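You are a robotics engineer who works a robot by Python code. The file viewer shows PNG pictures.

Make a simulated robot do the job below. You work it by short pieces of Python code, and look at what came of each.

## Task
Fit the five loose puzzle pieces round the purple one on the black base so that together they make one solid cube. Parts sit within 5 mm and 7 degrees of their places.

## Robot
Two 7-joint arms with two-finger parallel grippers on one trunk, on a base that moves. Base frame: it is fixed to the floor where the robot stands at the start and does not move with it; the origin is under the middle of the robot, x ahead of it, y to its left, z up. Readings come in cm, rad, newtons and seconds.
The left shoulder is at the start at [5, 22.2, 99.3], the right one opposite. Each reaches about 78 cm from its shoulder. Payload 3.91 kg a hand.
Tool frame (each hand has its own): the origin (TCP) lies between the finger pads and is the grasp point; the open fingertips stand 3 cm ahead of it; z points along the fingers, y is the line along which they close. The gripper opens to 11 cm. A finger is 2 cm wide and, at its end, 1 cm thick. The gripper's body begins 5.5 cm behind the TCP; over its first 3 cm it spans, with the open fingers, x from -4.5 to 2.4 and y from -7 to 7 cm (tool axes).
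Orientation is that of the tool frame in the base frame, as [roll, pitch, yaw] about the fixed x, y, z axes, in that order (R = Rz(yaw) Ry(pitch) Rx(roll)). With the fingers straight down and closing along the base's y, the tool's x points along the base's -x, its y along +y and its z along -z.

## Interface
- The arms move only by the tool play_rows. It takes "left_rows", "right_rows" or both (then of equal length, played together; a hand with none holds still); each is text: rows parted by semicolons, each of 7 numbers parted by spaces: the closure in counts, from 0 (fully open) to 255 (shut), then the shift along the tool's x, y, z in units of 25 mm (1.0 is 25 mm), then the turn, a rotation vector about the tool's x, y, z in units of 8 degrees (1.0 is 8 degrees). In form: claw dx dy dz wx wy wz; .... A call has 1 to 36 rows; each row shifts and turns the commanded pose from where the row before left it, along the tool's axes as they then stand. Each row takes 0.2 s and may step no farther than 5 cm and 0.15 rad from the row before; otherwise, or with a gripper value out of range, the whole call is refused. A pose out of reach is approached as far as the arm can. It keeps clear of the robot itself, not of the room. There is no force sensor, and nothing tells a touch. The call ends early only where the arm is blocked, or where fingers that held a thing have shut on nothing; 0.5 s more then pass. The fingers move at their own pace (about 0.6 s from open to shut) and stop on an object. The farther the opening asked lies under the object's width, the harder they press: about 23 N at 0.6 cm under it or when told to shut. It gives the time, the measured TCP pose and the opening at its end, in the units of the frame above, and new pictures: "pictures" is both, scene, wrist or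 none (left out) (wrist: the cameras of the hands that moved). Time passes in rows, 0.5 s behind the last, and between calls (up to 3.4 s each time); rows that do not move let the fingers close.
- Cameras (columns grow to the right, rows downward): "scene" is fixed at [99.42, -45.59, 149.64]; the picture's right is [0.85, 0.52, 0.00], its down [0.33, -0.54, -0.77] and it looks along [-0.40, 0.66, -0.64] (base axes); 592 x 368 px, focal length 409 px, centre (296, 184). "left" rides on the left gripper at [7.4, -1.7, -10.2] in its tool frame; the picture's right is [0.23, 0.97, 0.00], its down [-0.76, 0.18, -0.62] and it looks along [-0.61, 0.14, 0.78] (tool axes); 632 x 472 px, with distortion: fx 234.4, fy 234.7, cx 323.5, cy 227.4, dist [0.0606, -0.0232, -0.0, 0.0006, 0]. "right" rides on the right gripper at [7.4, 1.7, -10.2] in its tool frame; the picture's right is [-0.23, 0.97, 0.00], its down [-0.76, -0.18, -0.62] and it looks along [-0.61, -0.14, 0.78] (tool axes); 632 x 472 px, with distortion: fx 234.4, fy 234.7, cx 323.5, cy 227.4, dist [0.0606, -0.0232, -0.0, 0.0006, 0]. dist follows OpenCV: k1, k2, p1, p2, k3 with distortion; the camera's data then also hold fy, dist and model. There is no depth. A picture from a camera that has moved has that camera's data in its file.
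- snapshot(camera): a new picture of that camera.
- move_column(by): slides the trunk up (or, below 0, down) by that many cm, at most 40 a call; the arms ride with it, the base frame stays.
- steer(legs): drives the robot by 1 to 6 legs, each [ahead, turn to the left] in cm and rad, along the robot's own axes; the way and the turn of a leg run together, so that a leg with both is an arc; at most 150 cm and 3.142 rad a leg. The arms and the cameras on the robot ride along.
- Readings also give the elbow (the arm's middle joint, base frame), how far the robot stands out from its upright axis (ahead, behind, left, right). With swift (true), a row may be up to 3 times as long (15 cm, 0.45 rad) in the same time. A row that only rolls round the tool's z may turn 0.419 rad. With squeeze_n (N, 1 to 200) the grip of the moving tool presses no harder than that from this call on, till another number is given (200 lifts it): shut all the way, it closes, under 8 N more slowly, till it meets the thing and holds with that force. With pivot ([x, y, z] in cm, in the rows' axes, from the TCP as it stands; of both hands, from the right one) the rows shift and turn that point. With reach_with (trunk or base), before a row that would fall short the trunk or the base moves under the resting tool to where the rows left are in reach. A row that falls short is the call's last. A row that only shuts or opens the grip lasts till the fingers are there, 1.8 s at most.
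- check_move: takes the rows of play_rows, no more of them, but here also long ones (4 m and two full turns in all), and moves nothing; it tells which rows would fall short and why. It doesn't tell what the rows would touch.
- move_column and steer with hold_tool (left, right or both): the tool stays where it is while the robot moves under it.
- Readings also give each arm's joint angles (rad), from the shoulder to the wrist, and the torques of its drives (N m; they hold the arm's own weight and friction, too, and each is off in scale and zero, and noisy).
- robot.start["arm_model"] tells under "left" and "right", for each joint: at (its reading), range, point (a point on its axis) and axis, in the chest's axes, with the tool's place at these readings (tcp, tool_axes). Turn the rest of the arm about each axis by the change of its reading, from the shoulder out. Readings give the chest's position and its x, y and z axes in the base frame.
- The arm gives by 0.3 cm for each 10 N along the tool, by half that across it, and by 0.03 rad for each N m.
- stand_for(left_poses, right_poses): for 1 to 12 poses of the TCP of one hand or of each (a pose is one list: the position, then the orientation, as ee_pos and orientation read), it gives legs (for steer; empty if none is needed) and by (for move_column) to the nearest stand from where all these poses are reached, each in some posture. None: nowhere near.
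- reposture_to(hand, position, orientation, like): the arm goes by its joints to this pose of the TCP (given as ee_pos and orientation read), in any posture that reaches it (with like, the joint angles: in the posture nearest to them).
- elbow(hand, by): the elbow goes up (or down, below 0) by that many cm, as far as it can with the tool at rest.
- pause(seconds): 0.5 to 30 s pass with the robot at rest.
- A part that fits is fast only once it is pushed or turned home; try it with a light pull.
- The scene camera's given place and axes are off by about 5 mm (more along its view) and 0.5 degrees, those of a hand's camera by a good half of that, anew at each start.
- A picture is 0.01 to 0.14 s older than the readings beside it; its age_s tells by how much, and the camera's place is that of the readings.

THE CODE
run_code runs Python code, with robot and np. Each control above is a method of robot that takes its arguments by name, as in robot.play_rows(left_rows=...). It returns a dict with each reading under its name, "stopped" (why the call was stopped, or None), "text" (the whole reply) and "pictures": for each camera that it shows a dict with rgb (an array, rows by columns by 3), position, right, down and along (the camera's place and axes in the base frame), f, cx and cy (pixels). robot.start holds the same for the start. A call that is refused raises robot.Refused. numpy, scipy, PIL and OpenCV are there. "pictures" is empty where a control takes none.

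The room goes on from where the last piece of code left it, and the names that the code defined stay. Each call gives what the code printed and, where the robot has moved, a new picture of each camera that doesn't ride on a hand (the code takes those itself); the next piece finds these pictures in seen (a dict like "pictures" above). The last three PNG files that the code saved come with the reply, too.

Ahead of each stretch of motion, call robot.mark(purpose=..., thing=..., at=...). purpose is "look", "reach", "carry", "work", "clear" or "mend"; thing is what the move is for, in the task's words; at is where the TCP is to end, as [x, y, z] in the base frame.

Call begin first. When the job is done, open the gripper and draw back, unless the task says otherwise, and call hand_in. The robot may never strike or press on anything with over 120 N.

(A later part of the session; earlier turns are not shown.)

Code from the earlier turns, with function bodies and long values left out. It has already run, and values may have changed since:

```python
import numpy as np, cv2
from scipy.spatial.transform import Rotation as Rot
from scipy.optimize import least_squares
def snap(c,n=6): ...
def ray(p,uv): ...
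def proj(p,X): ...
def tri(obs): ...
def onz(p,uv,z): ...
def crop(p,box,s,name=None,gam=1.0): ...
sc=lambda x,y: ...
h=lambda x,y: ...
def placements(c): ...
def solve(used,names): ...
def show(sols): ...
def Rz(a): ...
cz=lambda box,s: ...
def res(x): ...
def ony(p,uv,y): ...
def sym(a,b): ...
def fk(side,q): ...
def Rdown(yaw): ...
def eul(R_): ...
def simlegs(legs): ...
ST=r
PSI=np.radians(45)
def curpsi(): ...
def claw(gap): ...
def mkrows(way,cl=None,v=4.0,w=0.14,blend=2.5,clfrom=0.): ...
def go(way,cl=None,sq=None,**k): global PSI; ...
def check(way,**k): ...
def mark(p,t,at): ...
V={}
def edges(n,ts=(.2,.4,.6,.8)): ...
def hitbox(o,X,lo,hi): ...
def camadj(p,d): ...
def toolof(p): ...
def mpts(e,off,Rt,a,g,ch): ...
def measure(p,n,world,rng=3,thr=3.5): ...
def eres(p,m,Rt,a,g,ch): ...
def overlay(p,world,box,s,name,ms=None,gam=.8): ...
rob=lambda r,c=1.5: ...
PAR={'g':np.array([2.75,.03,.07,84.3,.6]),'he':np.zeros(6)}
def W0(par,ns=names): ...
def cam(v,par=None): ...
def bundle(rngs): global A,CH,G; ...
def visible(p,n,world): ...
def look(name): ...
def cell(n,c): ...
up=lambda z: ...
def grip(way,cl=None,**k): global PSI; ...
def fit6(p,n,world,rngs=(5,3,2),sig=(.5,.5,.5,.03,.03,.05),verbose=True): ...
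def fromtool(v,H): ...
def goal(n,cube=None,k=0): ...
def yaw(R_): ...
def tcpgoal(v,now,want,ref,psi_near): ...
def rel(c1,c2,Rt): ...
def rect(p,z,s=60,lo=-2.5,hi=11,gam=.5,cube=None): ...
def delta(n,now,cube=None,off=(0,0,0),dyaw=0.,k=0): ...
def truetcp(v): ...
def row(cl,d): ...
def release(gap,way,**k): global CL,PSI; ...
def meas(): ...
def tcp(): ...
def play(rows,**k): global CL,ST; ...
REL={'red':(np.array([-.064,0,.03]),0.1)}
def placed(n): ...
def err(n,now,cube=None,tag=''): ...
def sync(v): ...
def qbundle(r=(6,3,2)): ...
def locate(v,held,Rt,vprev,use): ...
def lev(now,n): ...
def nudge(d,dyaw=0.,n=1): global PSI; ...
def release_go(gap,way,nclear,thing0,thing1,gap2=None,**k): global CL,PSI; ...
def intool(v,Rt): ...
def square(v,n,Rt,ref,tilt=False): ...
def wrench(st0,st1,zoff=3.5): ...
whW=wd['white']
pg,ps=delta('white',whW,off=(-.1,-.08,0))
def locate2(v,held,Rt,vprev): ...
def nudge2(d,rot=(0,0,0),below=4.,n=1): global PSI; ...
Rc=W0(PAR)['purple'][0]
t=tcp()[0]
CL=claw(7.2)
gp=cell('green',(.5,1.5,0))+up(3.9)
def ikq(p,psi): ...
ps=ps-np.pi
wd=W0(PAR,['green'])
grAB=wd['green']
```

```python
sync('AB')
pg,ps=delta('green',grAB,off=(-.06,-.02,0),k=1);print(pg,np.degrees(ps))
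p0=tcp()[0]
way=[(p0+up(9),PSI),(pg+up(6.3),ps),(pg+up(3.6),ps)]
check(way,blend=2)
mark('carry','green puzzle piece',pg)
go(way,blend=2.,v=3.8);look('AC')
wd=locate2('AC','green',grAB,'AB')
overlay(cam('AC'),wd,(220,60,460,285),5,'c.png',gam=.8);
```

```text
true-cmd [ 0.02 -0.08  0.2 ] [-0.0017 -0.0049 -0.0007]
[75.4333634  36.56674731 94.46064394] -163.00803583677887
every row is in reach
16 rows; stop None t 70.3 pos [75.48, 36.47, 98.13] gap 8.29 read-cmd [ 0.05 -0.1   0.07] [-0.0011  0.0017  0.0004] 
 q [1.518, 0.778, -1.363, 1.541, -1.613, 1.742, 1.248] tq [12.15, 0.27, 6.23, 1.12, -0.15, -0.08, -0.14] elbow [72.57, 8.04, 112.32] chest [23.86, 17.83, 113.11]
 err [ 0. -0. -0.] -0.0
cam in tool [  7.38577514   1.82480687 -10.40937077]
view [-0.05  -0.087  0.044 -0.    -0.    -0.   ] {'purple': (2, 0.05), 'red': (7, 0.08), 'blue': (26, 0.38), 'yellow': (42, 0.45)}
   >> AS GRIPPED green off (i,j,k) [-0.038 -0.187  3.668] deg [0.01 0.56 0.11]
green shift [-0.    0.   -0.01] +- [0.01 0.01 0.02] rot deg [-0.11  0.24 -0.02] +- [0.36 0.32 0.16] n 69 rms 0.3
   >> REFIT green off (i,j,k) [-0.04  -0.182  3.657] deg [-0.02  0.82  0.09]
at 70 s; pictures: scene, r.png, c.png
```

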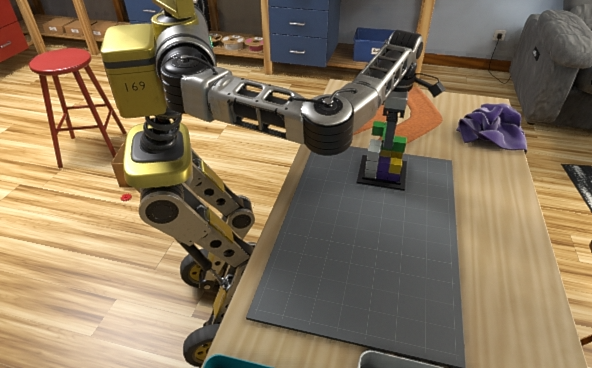

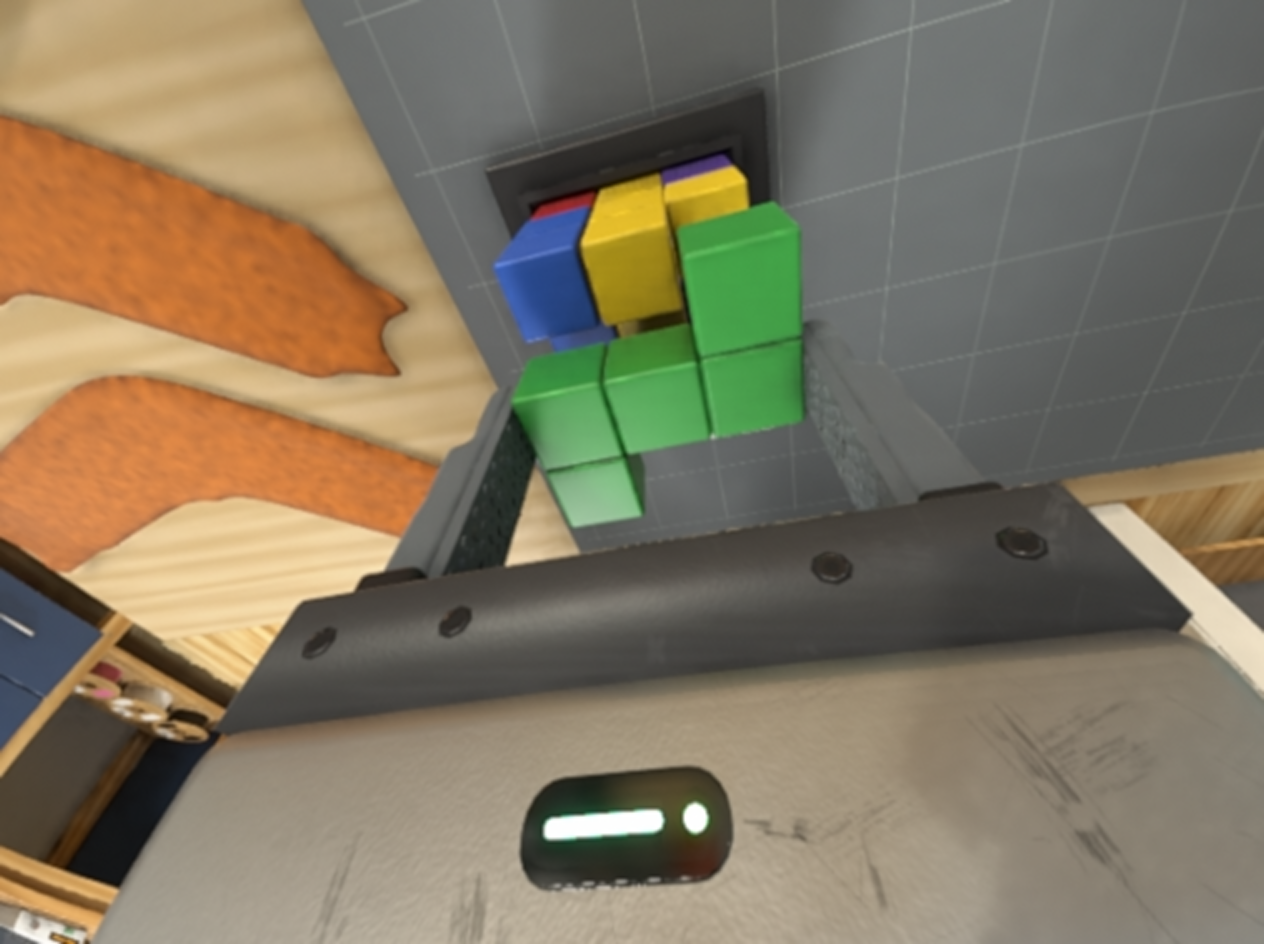

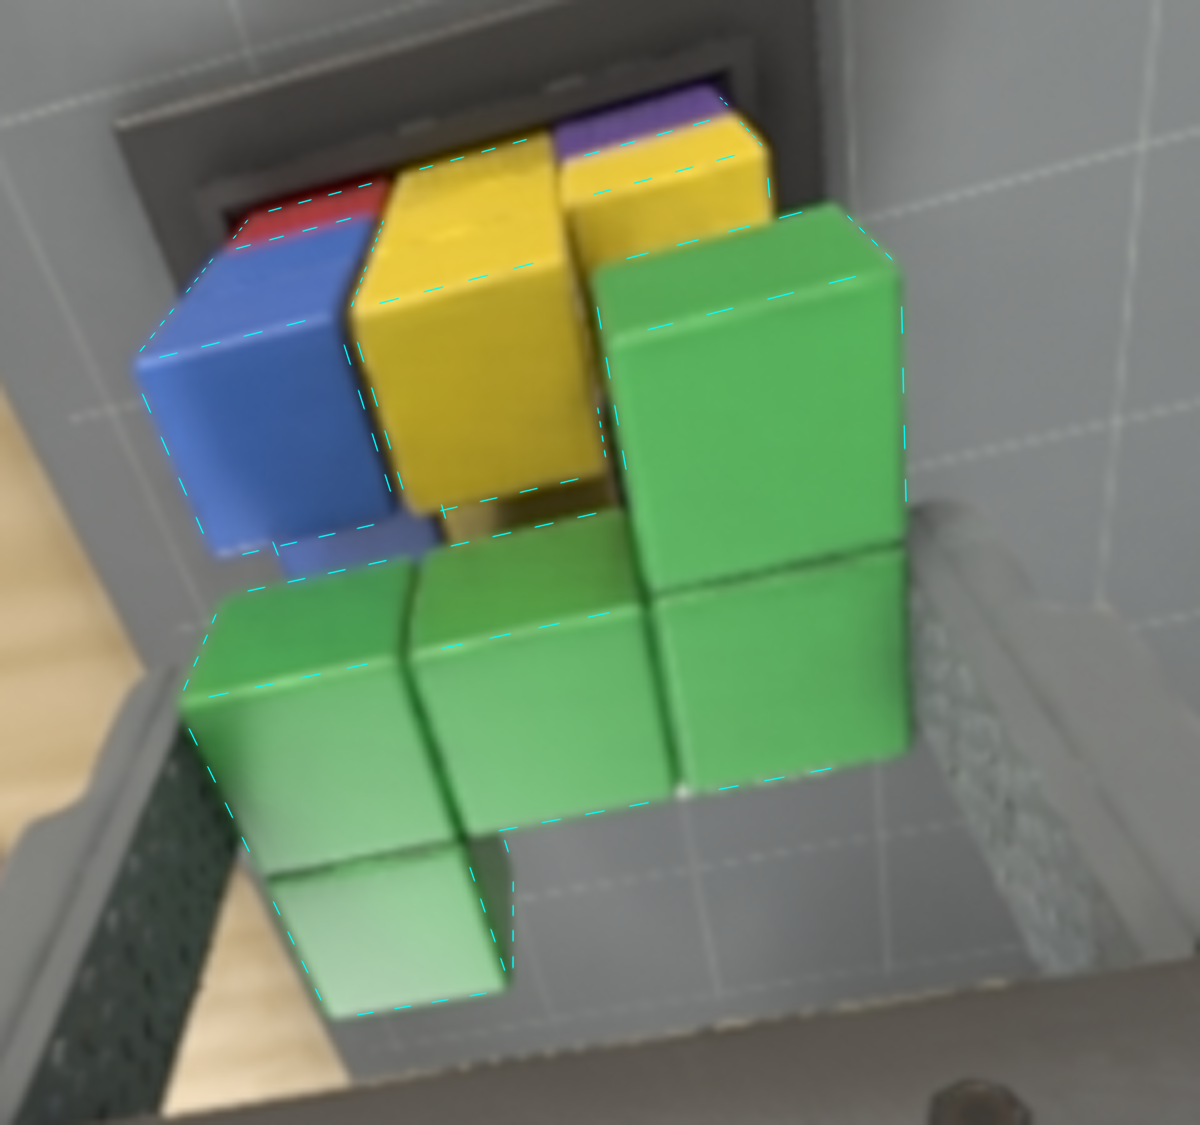

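```python
mark('carry','green puzzle piece',pg)
nudge2([-.015,.15,-.55],(0,-.45,0),below=2.7,n=2);look('AD');wrench(V['AC']['st'],ST,4)
wd=locate2('AD','green',grAB,'AB')
overlay(cam('AD'),wd,(220,60,460,285),5,'c.png',gam=.8);
s=snap('scene');crop(s,(355,110,425,195),12,'b.png',.7);
```

```text
2 rows; stop None t 71.2 pos [75.16, 36.67, 97.64] gap 8.29 read-cmd [-0.2  -0.03  0.13] [0.     0.0019 0.0024] 
 q [1.506, 0.778, -1.368, 1.557, -1.625, 1.724, 1.26] tq [12.2, -0.39, 6.0, 0.82, -0.16, -0.01, -0.18] elbow [72.94, 8.32, 112.01] chest [23.85, 17.83, 113.11]
cam in tool [  7.30858455   1.61268805 -10.18236879]
force on hand (i,j,k) [-0.1  0.3  0.4] moment [ 0.01 -0.03 -0.03] dtq [ 0.05 -0.66 -0.23 -0.3  -0.01  0.07 -0.04]
view [ 0.073  0.045 -0.03  -0.001 -0.     0.   ] {'purple': (2, 0.04), 'red': (6, 0.11), 'blue': (25, 0.34), 'yellow': (42, 0.42), 'white': (8, 0.12)}
   >> AS GRIPPED green off (i,j,k) [-0.208  0.079  3.028] deg [0.11 0.08 0.2 ]
green shift [-0.    0.   -0.02] +- [0.01 0.01 0.02] rot deg [-0.09  0.31 -0.04] +- [0.36 0.32 0.15] n 69 rms 0.28
   >> REFIT green off (i,j,k) [-0.211  0.082  3.01 ] deg [0.11 0.4  0.16]
at 71 s; pictures: scene, r.png, c.png, b.png
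```

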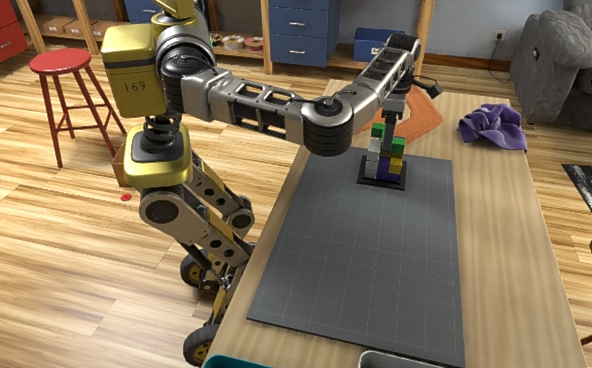

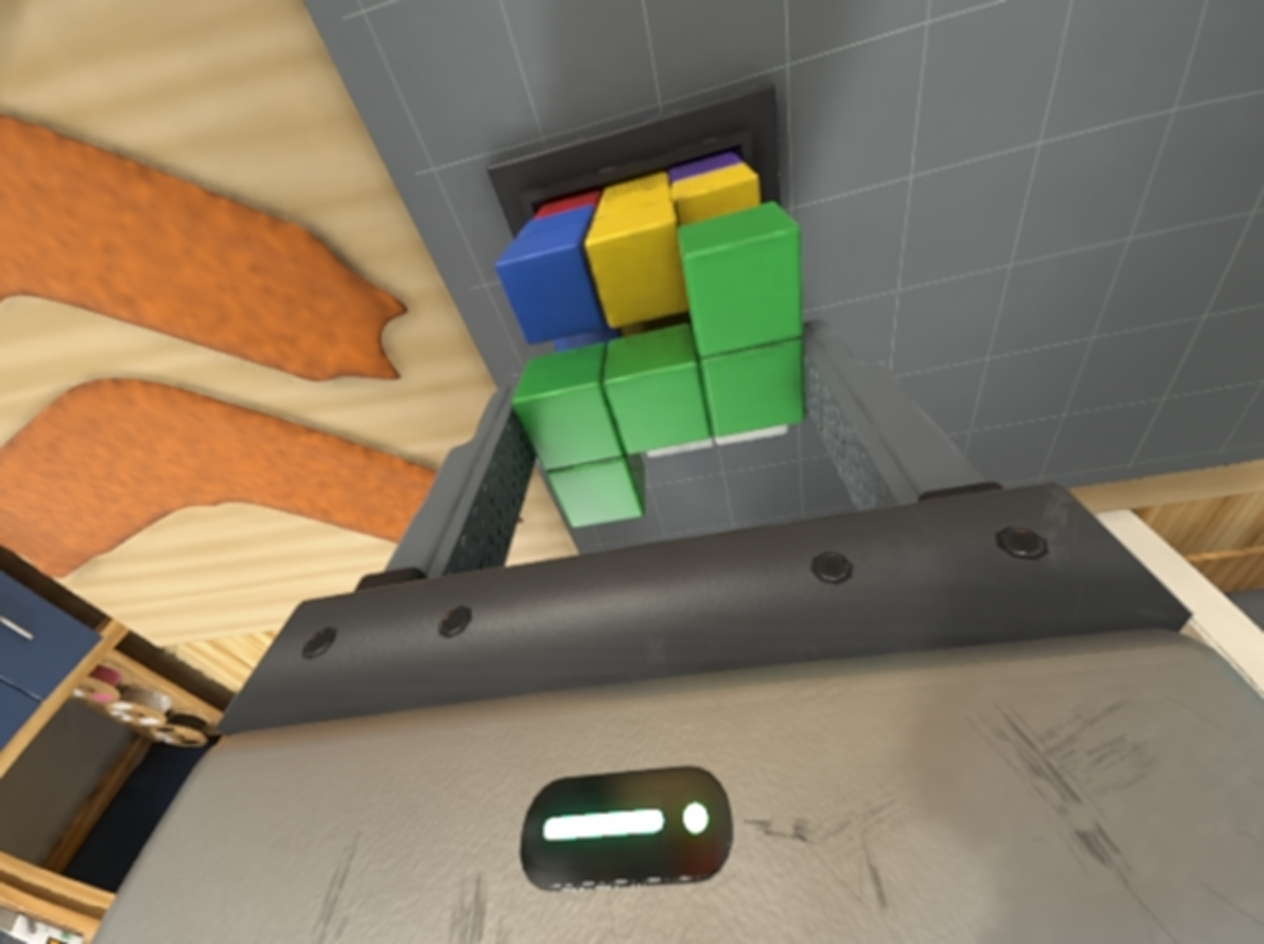

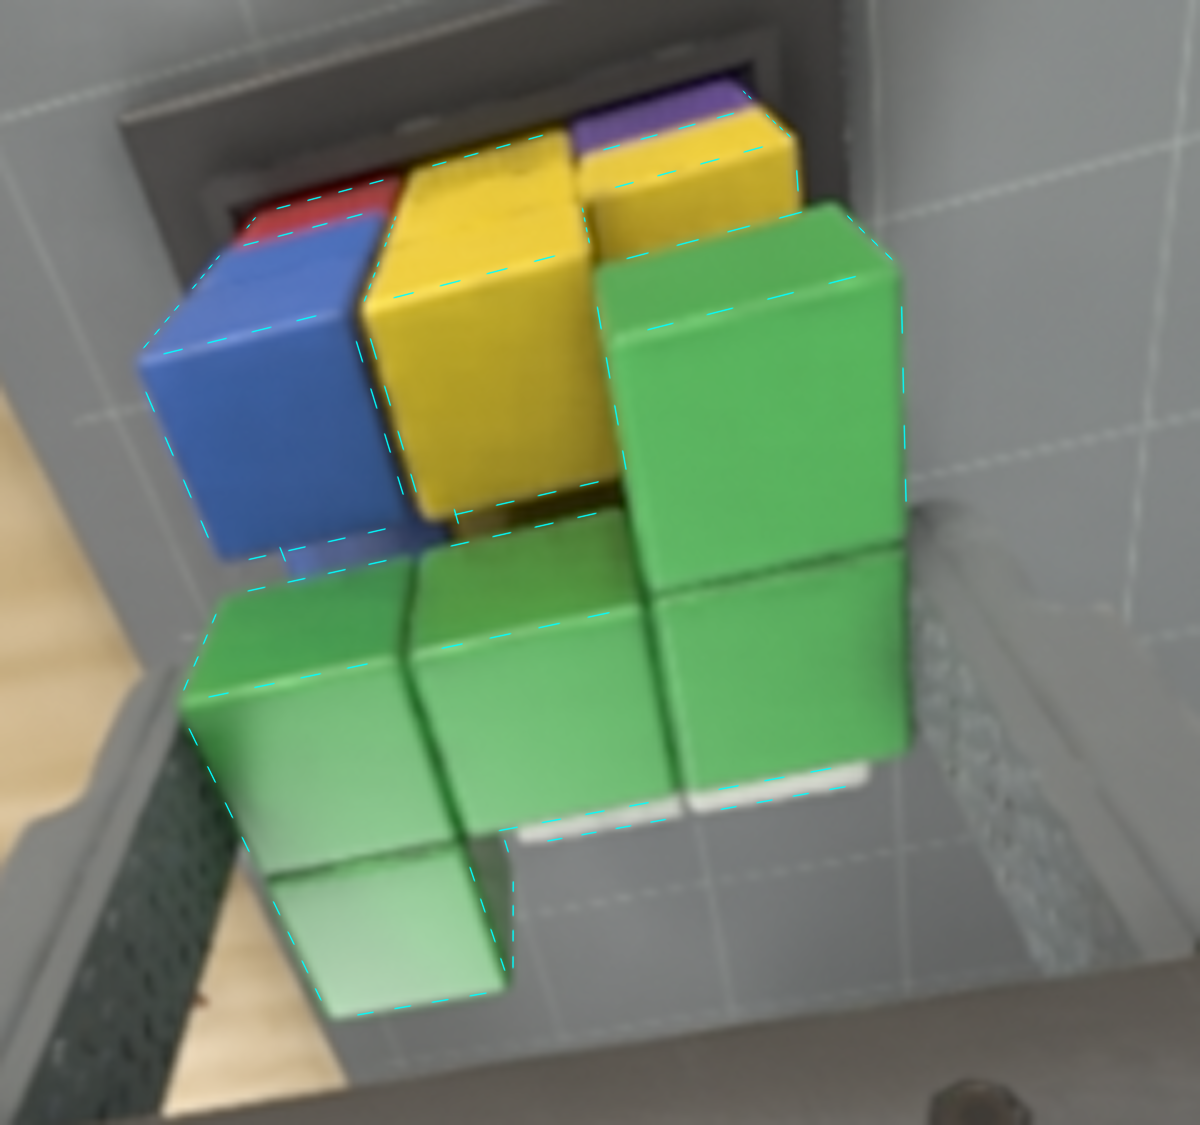

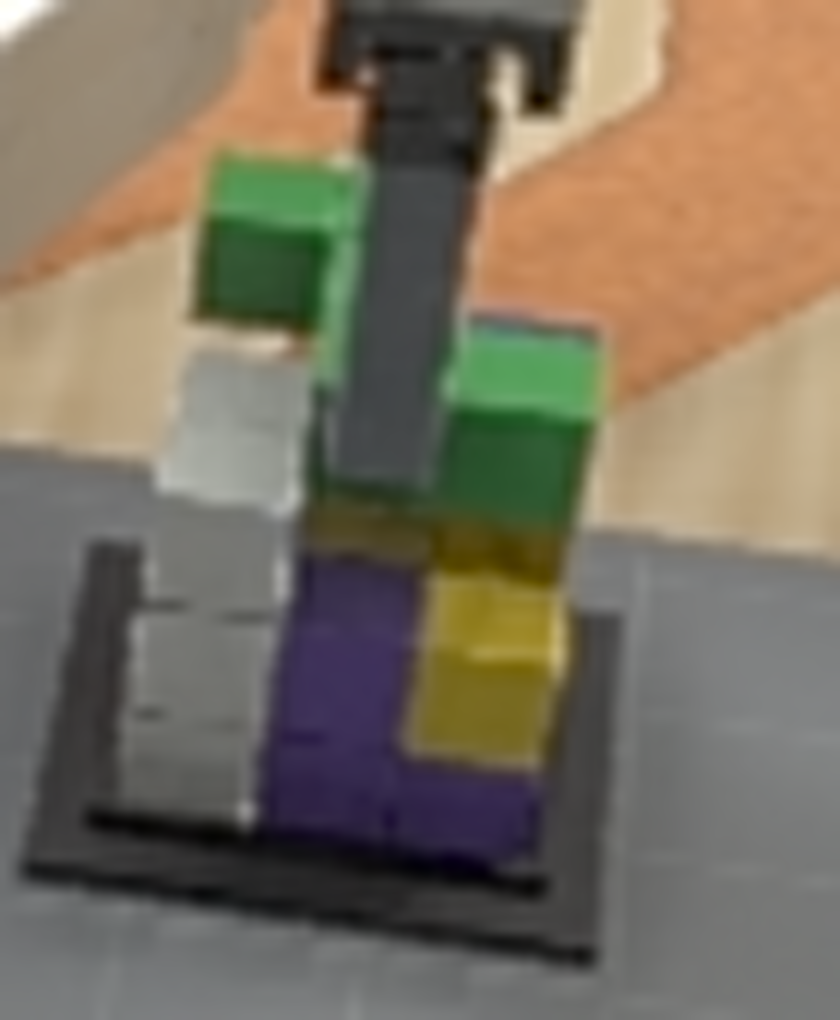

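```python
mark('carry','green puzzle piece',pg)
nudge2([.13,-.09,-.05],(0,0,0),below=2.7,n=1);look('AE');wrench(V['AC']['st'],ST,4)
wd=locate2('AE','green',grAB,'AB')
overlay(cam('AE'),wd,(220,60,460,285),5,'c.png',gam=.8);
```

```text
1 rows; stop None t 71.8 pos [75.55, 36.57, 97.54] gap 8.29 read-cmd [ 0.04 -0.08  0.08] [0.     0.0019 0.0024] 
 q [1.506, 0.777, -1.368, 1.546, -1.627, 1.724, 1.25] tq [11.94, -0.89, 6.2, 0.74, -0.16, -0.04, -0.16] elbow [72.94, 8.32, 112.01] chest [23.85, 17.83, 113.11]
cam in tool [  7.35258594   1.63859073 -10.22202968]
force on hand (i,j,k) [-0.2  0.1  0.2] moment [ 0.01 -0.04 -0.02] dtq [-0.21 -1.16 -0.03 -0.38 -0.01  0.04 -0.02]
view [ 0.062 -0.02  -0.049 -0.001  0.001  0.001] {'purple': (2, 0.06), 'red': (7, 0.11), 'blue': (21, 0.35), 'yellow': (32, 0.39), 'white': (8, 0.11)}
   >> AS GRIPPED green off (i,j,k) [ 0.04  -0.013  2.992] deg [0.22 0.03 0.19]
green shift [-0.    0.   -0.02] +- [0.01 0.01 0.02] rot deg [-0.13  0.27  0.01] +- [0.36 0.32 0.16] n 69 rms 0.35
   >> REFIT green off (i,j,k) [ 0.036 -0.011  2.974] deg [0.18 0.33 0.19]
at 72 s; pictures: scene, r.png, c.png
```

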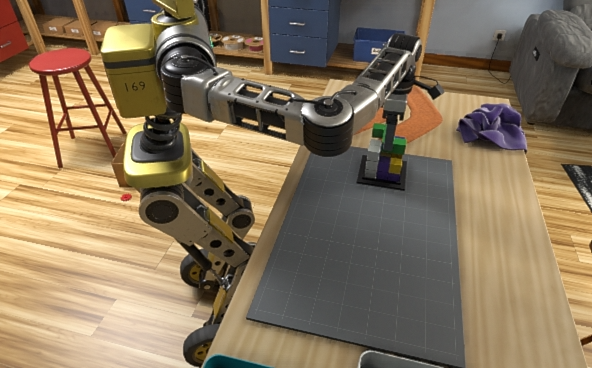

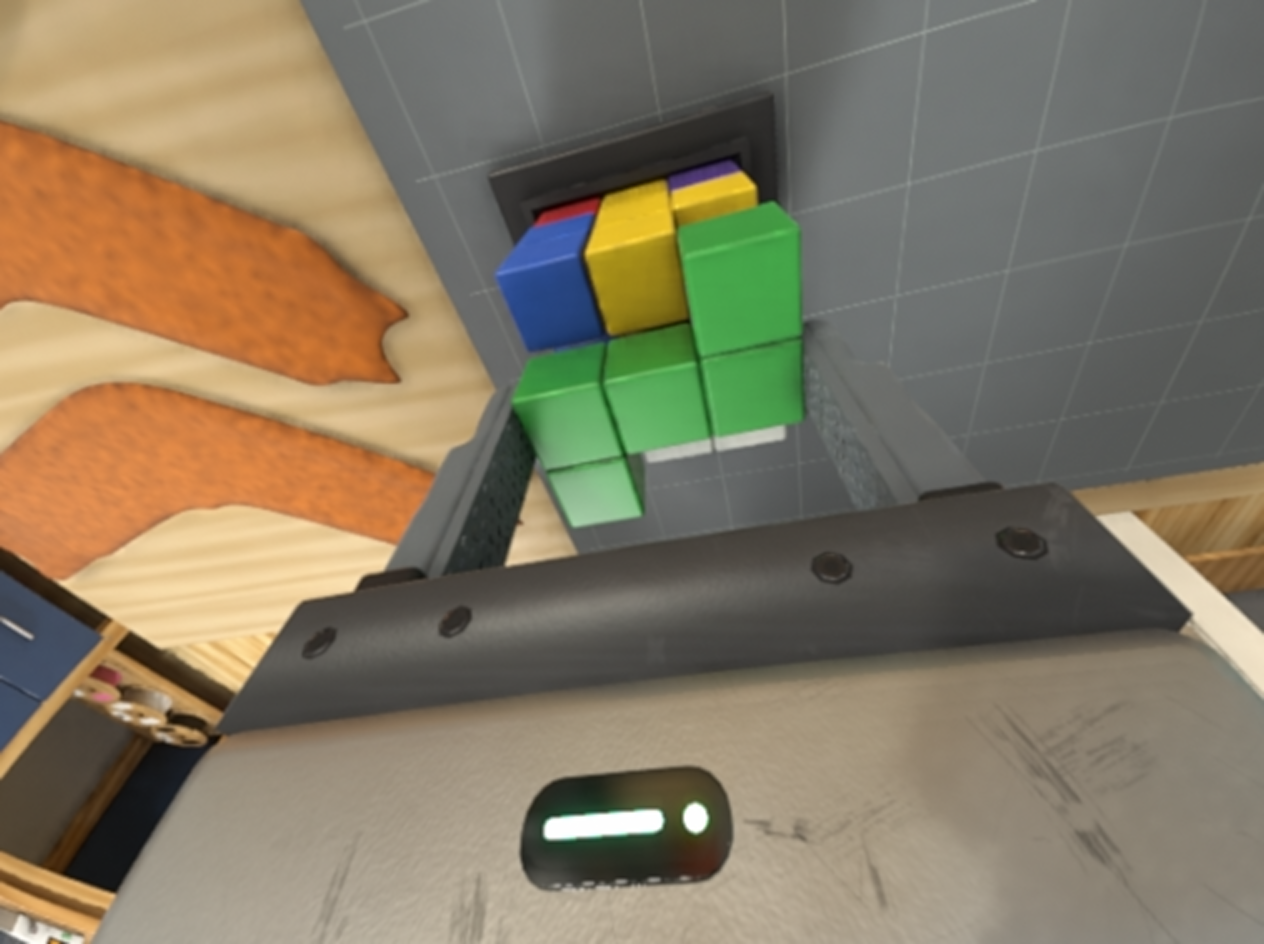

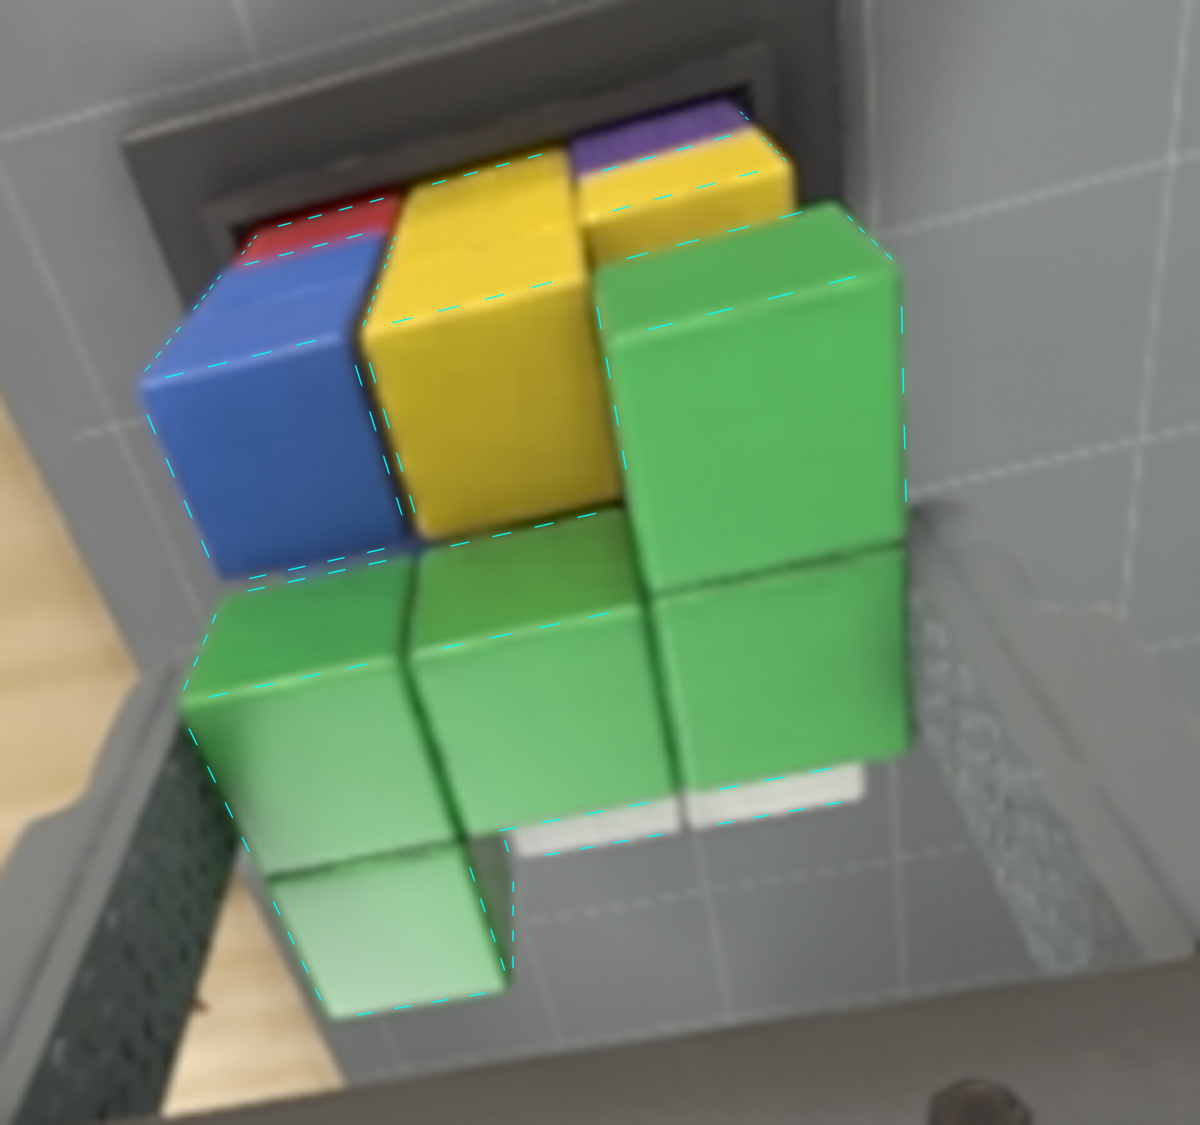

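```python
mark('carry','green puzzle piece',pg)
play([row(255,Rc@[-.075,0,-.15]),row(255,Rc@[0,0,-.45])]);f=wrench(V['AE']['st'],ST,4)
if f[2]<4:
    nudge([0,0,-2.3],n=4);wrench(V['AE']['st'],ST,4)
look('AF')
wd=locate2('AF','green',grAB,'AB')
overlay(cam('AF'),wd,(220,60,460,285),5,'c.png',gam=.8);
s=snap('scene');crop(s,(355,110,425,195),12,'b.png',.7);
```

```text
2 rows; stop None t 72.5 pos [75.5, 36.59, 96.78] gap 8.29 read-cmd [ 0.07 -0.04 -0.08] [-0.0006  0.0039  0.0044] 
 q [1.496, 0.78, -1.372, 1.552, -1.634, 1.714, 1.253] tq [12.18, 0.41, 6.23, 1.29, -0.13, -0.06, -0.08] elbow [72.58, 8.12, 112.12] chest [23.86, 17.84, 113.11]
force on hand (i,j,k) [ 0.4 -0.1 -0.3] moment [-0.    0.06  0.07] dtq [ 0.24  1.3   0.03  0.55  0.03 -0.02  0.08]
4 rows; stop None t 73.8 pos [75.35, 36.51, 94.66] gap 8.29 read-cmd [-0.08 -0.12  0.1 ] [0.     0.0019 0.0014] 
 q [1.456, 0.784, -1.388, 1.557, -1.662, 1.669, 1.251] tq [12.15, 0.08, 5.95, 1.09, -0.14, 0.02, -0.11] elbow [72.9, 7.71, 110.76] chest [23.85, 17.83, 113.11]
force on hand (i,j,k) [0.4 0.2 0.2] moment [-0.    0.04  0.04] dtq [ 0.21  0.97 -0.25  0.35  0.02  0.06  0.05]
cam in tool [  7.43789813   1.74586419 -10.38131824]
view [ 0.004  0.031  0.105  0.     0.001 -0.002] {'purple': (2, 0.05), 'red': (7, 0.13), 'blue': (27, 0.36), 'yellow': (31, 0.19), 'white': (21, 0.23)}
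   >> AS GRIPPED green off (i,j,k) [-0.045 -0.045  0.146] deg [ 0.22 -0.09  0.27]
green shift [-0.   -0.02 -0.  ] +- [0.01 0.01 0.02] rot deg [-0.78  0.1   0.25] +- [0.39 0.33 0.19] n 49 rms 0.37
   >> REFIT green off (i,j,k) [-0.054 -0.061  0.142] deg [-0.5   0.24  0.52]
at 74 s; pictures: scene, r.png, c.png, b.png
```

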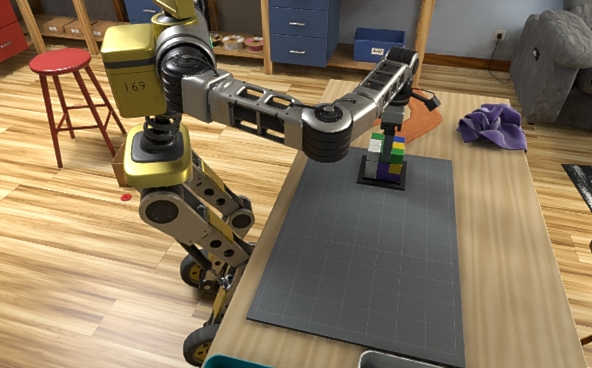

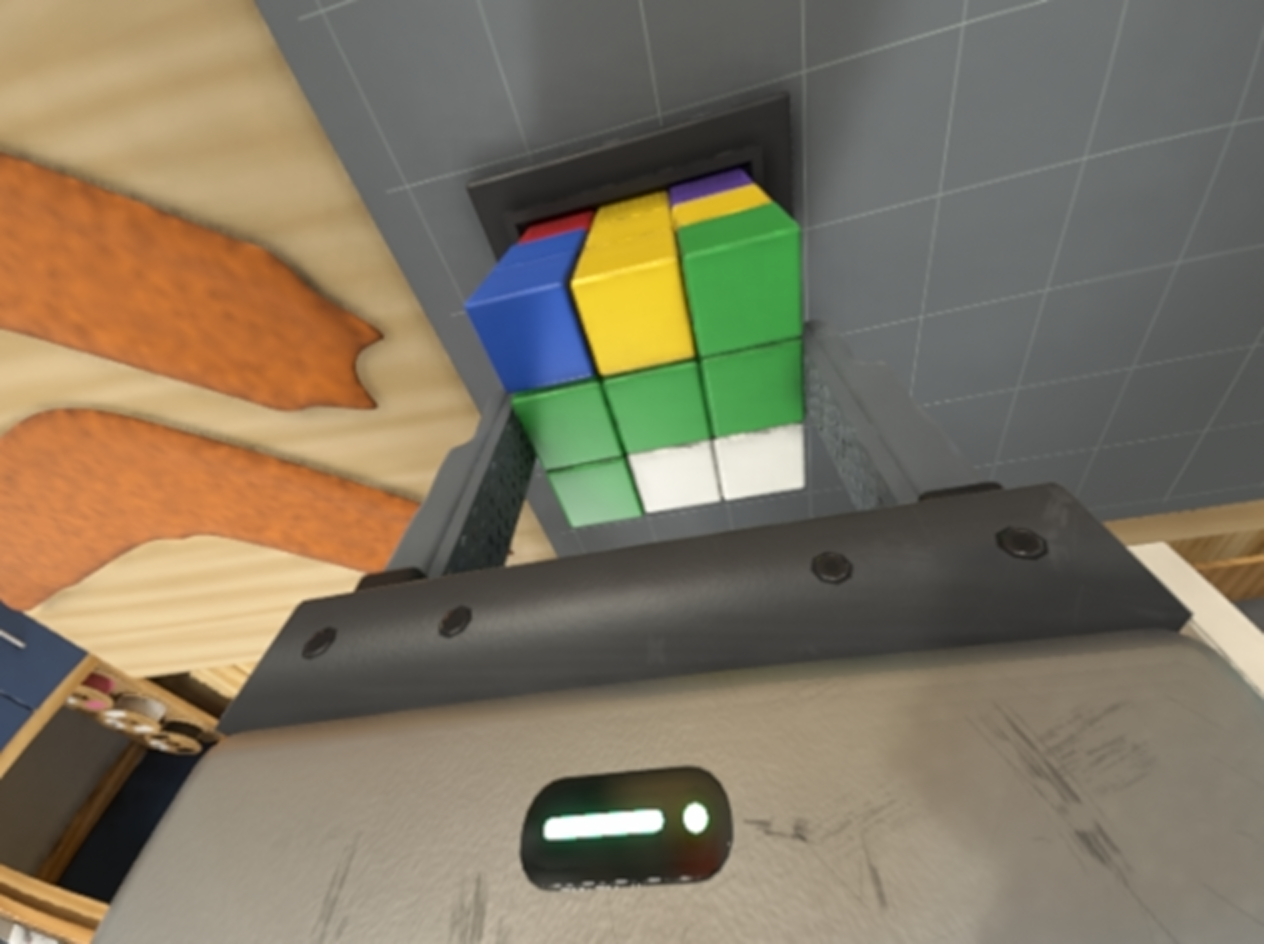

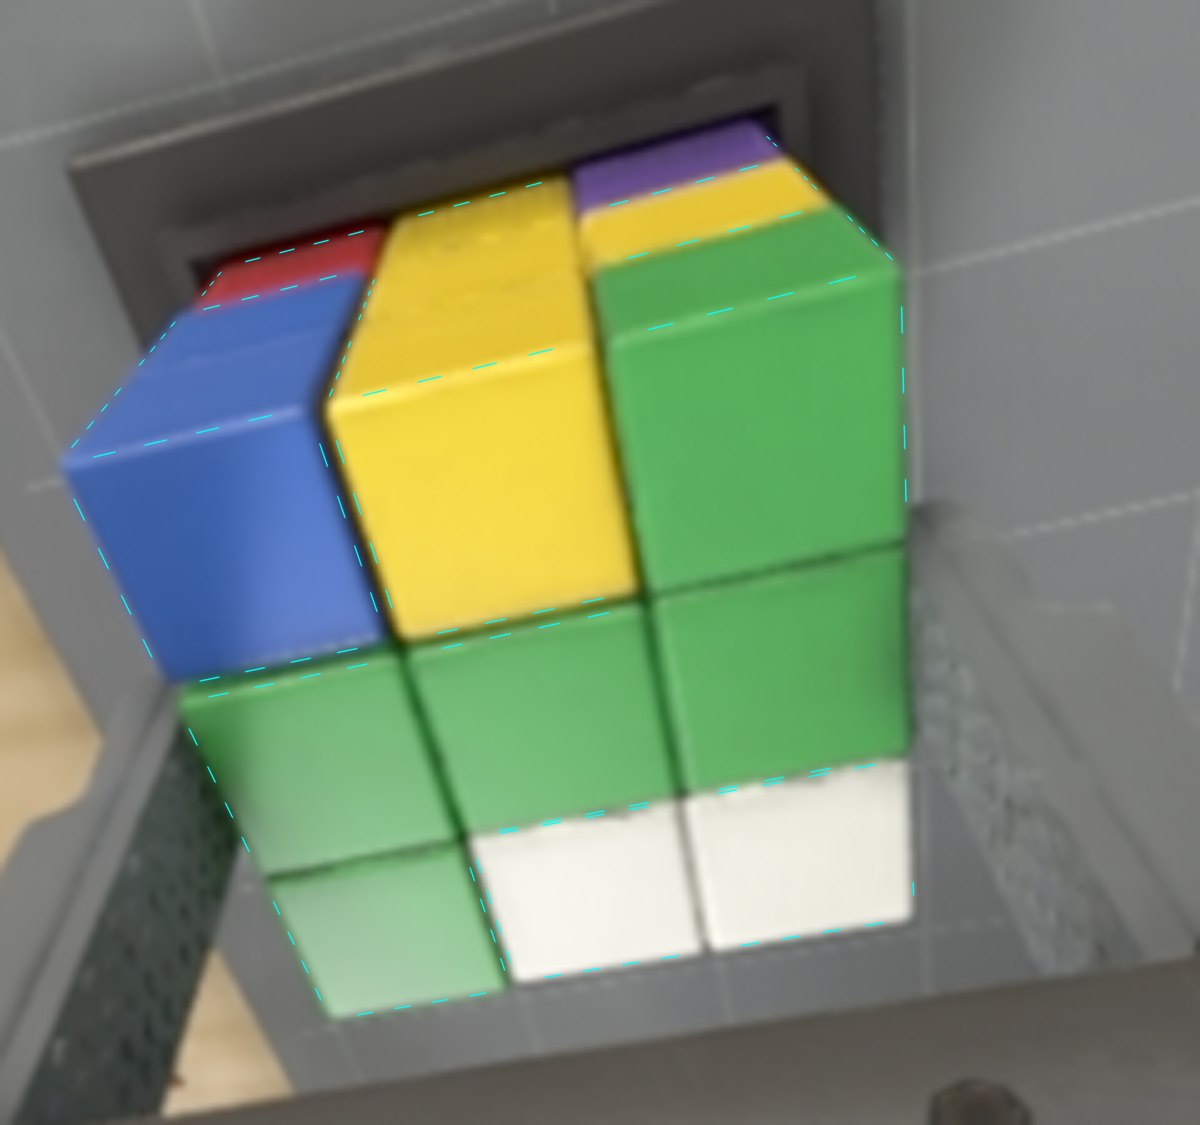

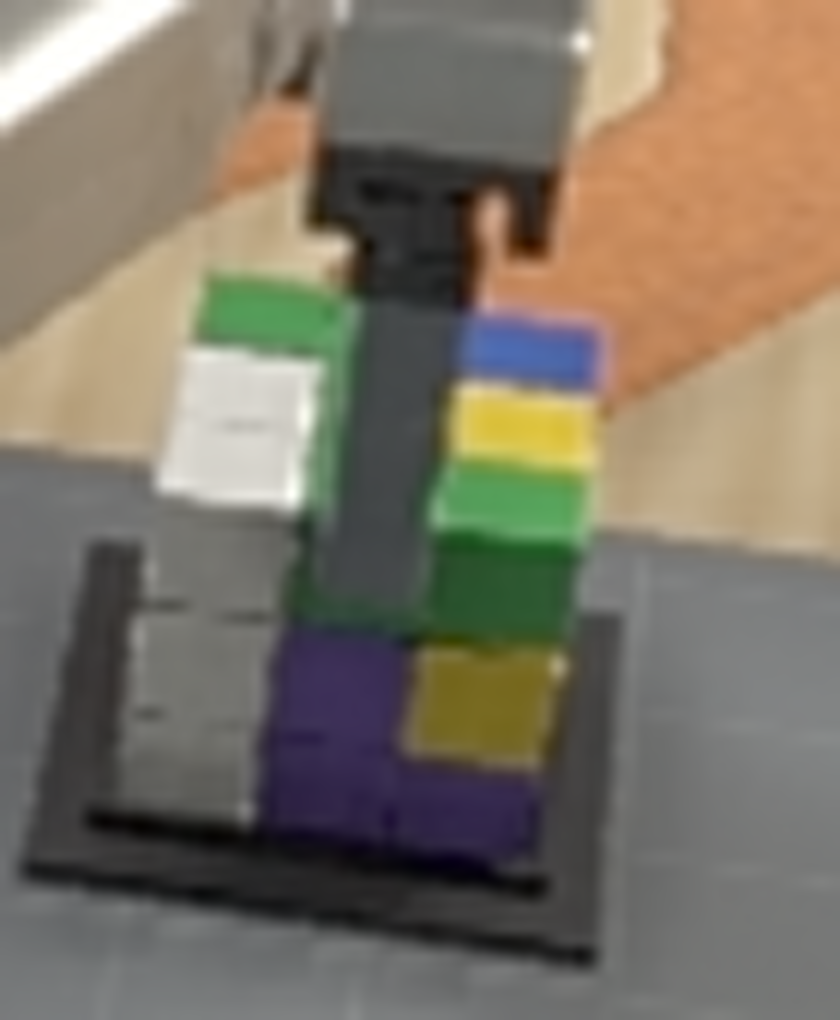

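```python
mark('carry','green puzzle piece',tcp()[0]-up(.22))
play([row(255,[0,0,-.22])]);wrench(V['AE']['st'],ST,4)
REL['green']=(np.array([-.05,-.04,-.03]),0.2)
t=tcp()[0];CL=0;end=t+up(13)+Rc@[-3,0,0];mark('clear','green puzzle piece',end)
play([row(CL,[0,0,0])]+mkrows([(t+up(6),PSI),(end,PSI)],v=4,blend=1));look('AG')
wd=locate2('AG',None,None,None)
for n in REL:
    try: err(n,fit6(cam('AG'),n,wd,rngs=(3,2),sig=(.3,.3,.2,.02,.02,.05),verbose=False))
    except Exception as e: print(n,'not seen')
overlay(cam('AG'),wd,(220,0,440,200),5,'c.png',gam=.8);
s=snap('scene');crop(s,(355,110,425,195),12,'b.png',.7);
```

```text
1 rows; stop None t 74.3 pos [75.4, 36.54, 94.43] gap 8.29 read-cmd [-0.03 -0.09  0.09] [0.0019 0.0025 0.0015] 
 q [1.452, 0.784, -1.388, 1.557, -1.663, 1.665, 1.25] tq [11.93, -0.11, 5.91, 0.98, -0.18, 0.08, -0.1] elbow [72.81, 7.72, 110.79] chest [23.85, 17.83, 113.11]
force on hand (i,j,k) [0.3 0.5 0.3] moment [0.   0.04 0.05] dtq [-0.01  0.78 -0.29  0.24 -0.02  0.12  0.06]
7 rows; stop None t 76.4 pos [72.41, 35.77, 107.31] gap 10.98 read-cmd [-0.16  0.02 -0.03] [0.0006 0.0002 0.0054] 
 q [1.789, 0.771, -1.449, 1.59, -1.403, 1.84, 1.342] tq [11.32, -1.94, 6.13, -0.21, -0.14, 0.04, -0.15] elbow [72.5, 7.66, 118.42] chest [23.85, 17.84, 113.11]
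cam in tool [  7.14308295   1.65129741 -10.20945296]
view [ 0.045 -0.064  0.027 -0.001 -0.     0.   ] {'blue': (19, 0.32), 'yellow': (14, 0.31), 'white': (28, 0.21), 'green': (36, 0.65)}
red not seen
   >>  blue off (i,j,k) [-0.049  0.044  0.054] deg [-0.07 -0.41 -0.24]
   >>  yellow off (i,j,k) [-0.058  0.016 -0.013] deg [-0.02 -0.29 -0.03]
   >>  white off (i,j,k) [-0.08  -0.02   0.041] deg [0.02 0.28 0.06]
   >>  green off (i,j,k) [-0.022 -0.044 -0.007] deg [-0.79 -0.52  0.11]
at 76 s; pictures: scene, r.png, c.png, b.png
```

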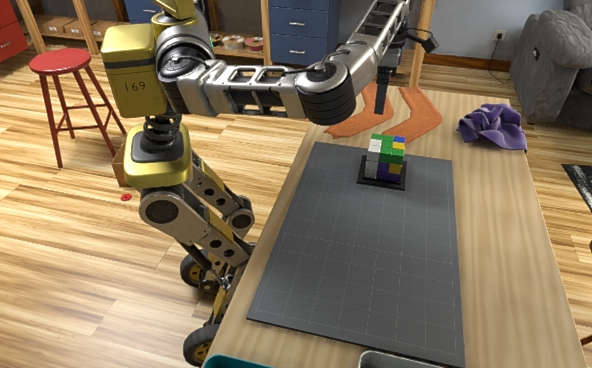

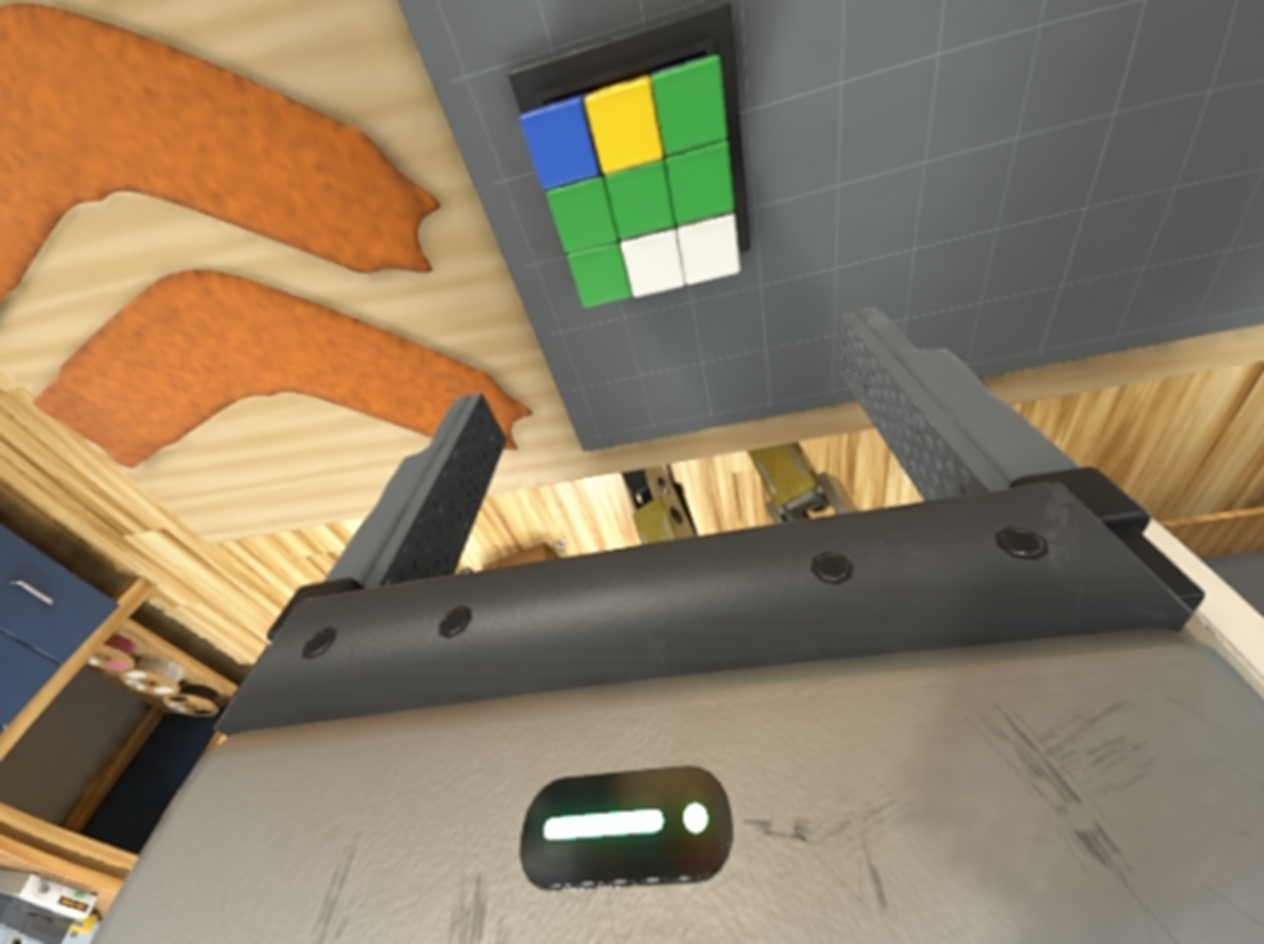

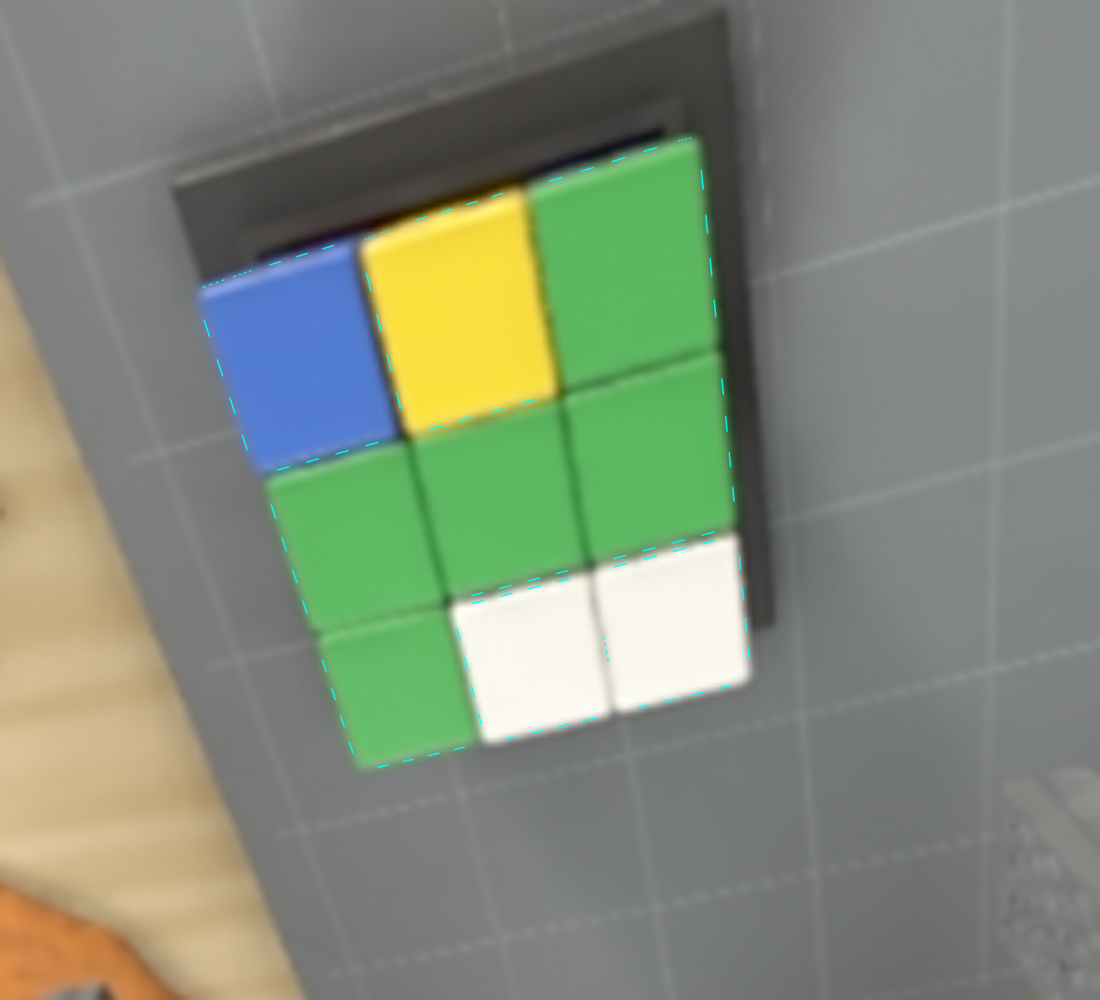

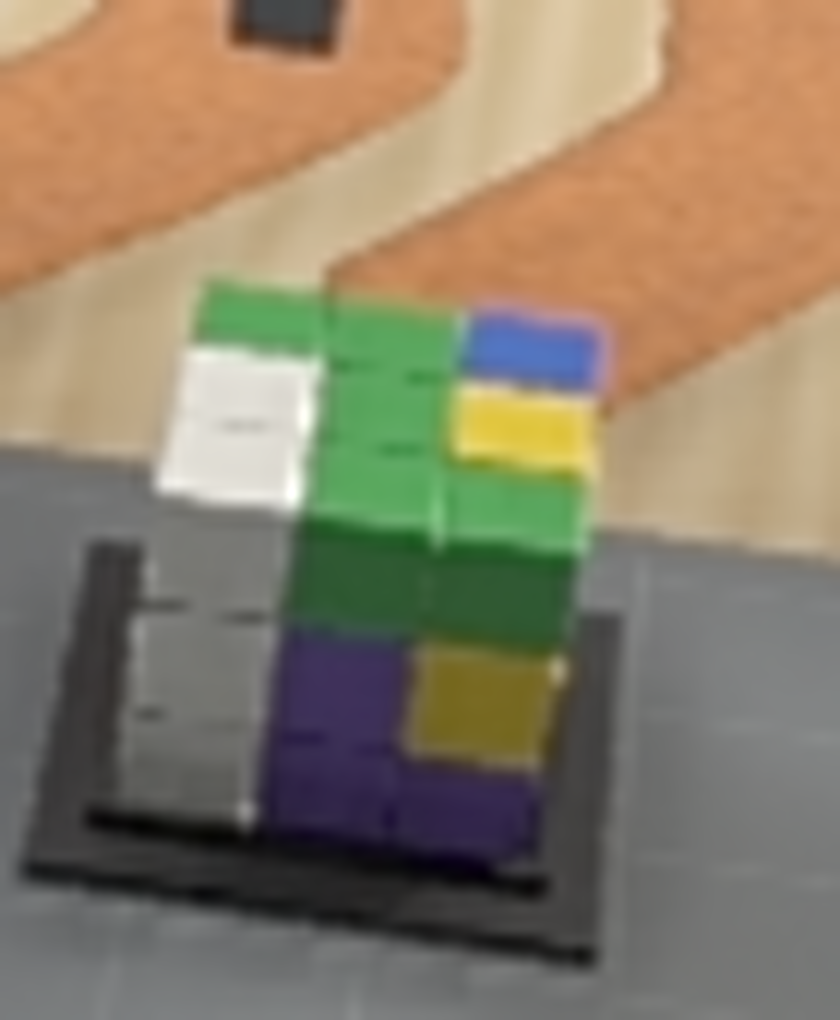

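Request:
hand_in()

```text
Handed in.
```

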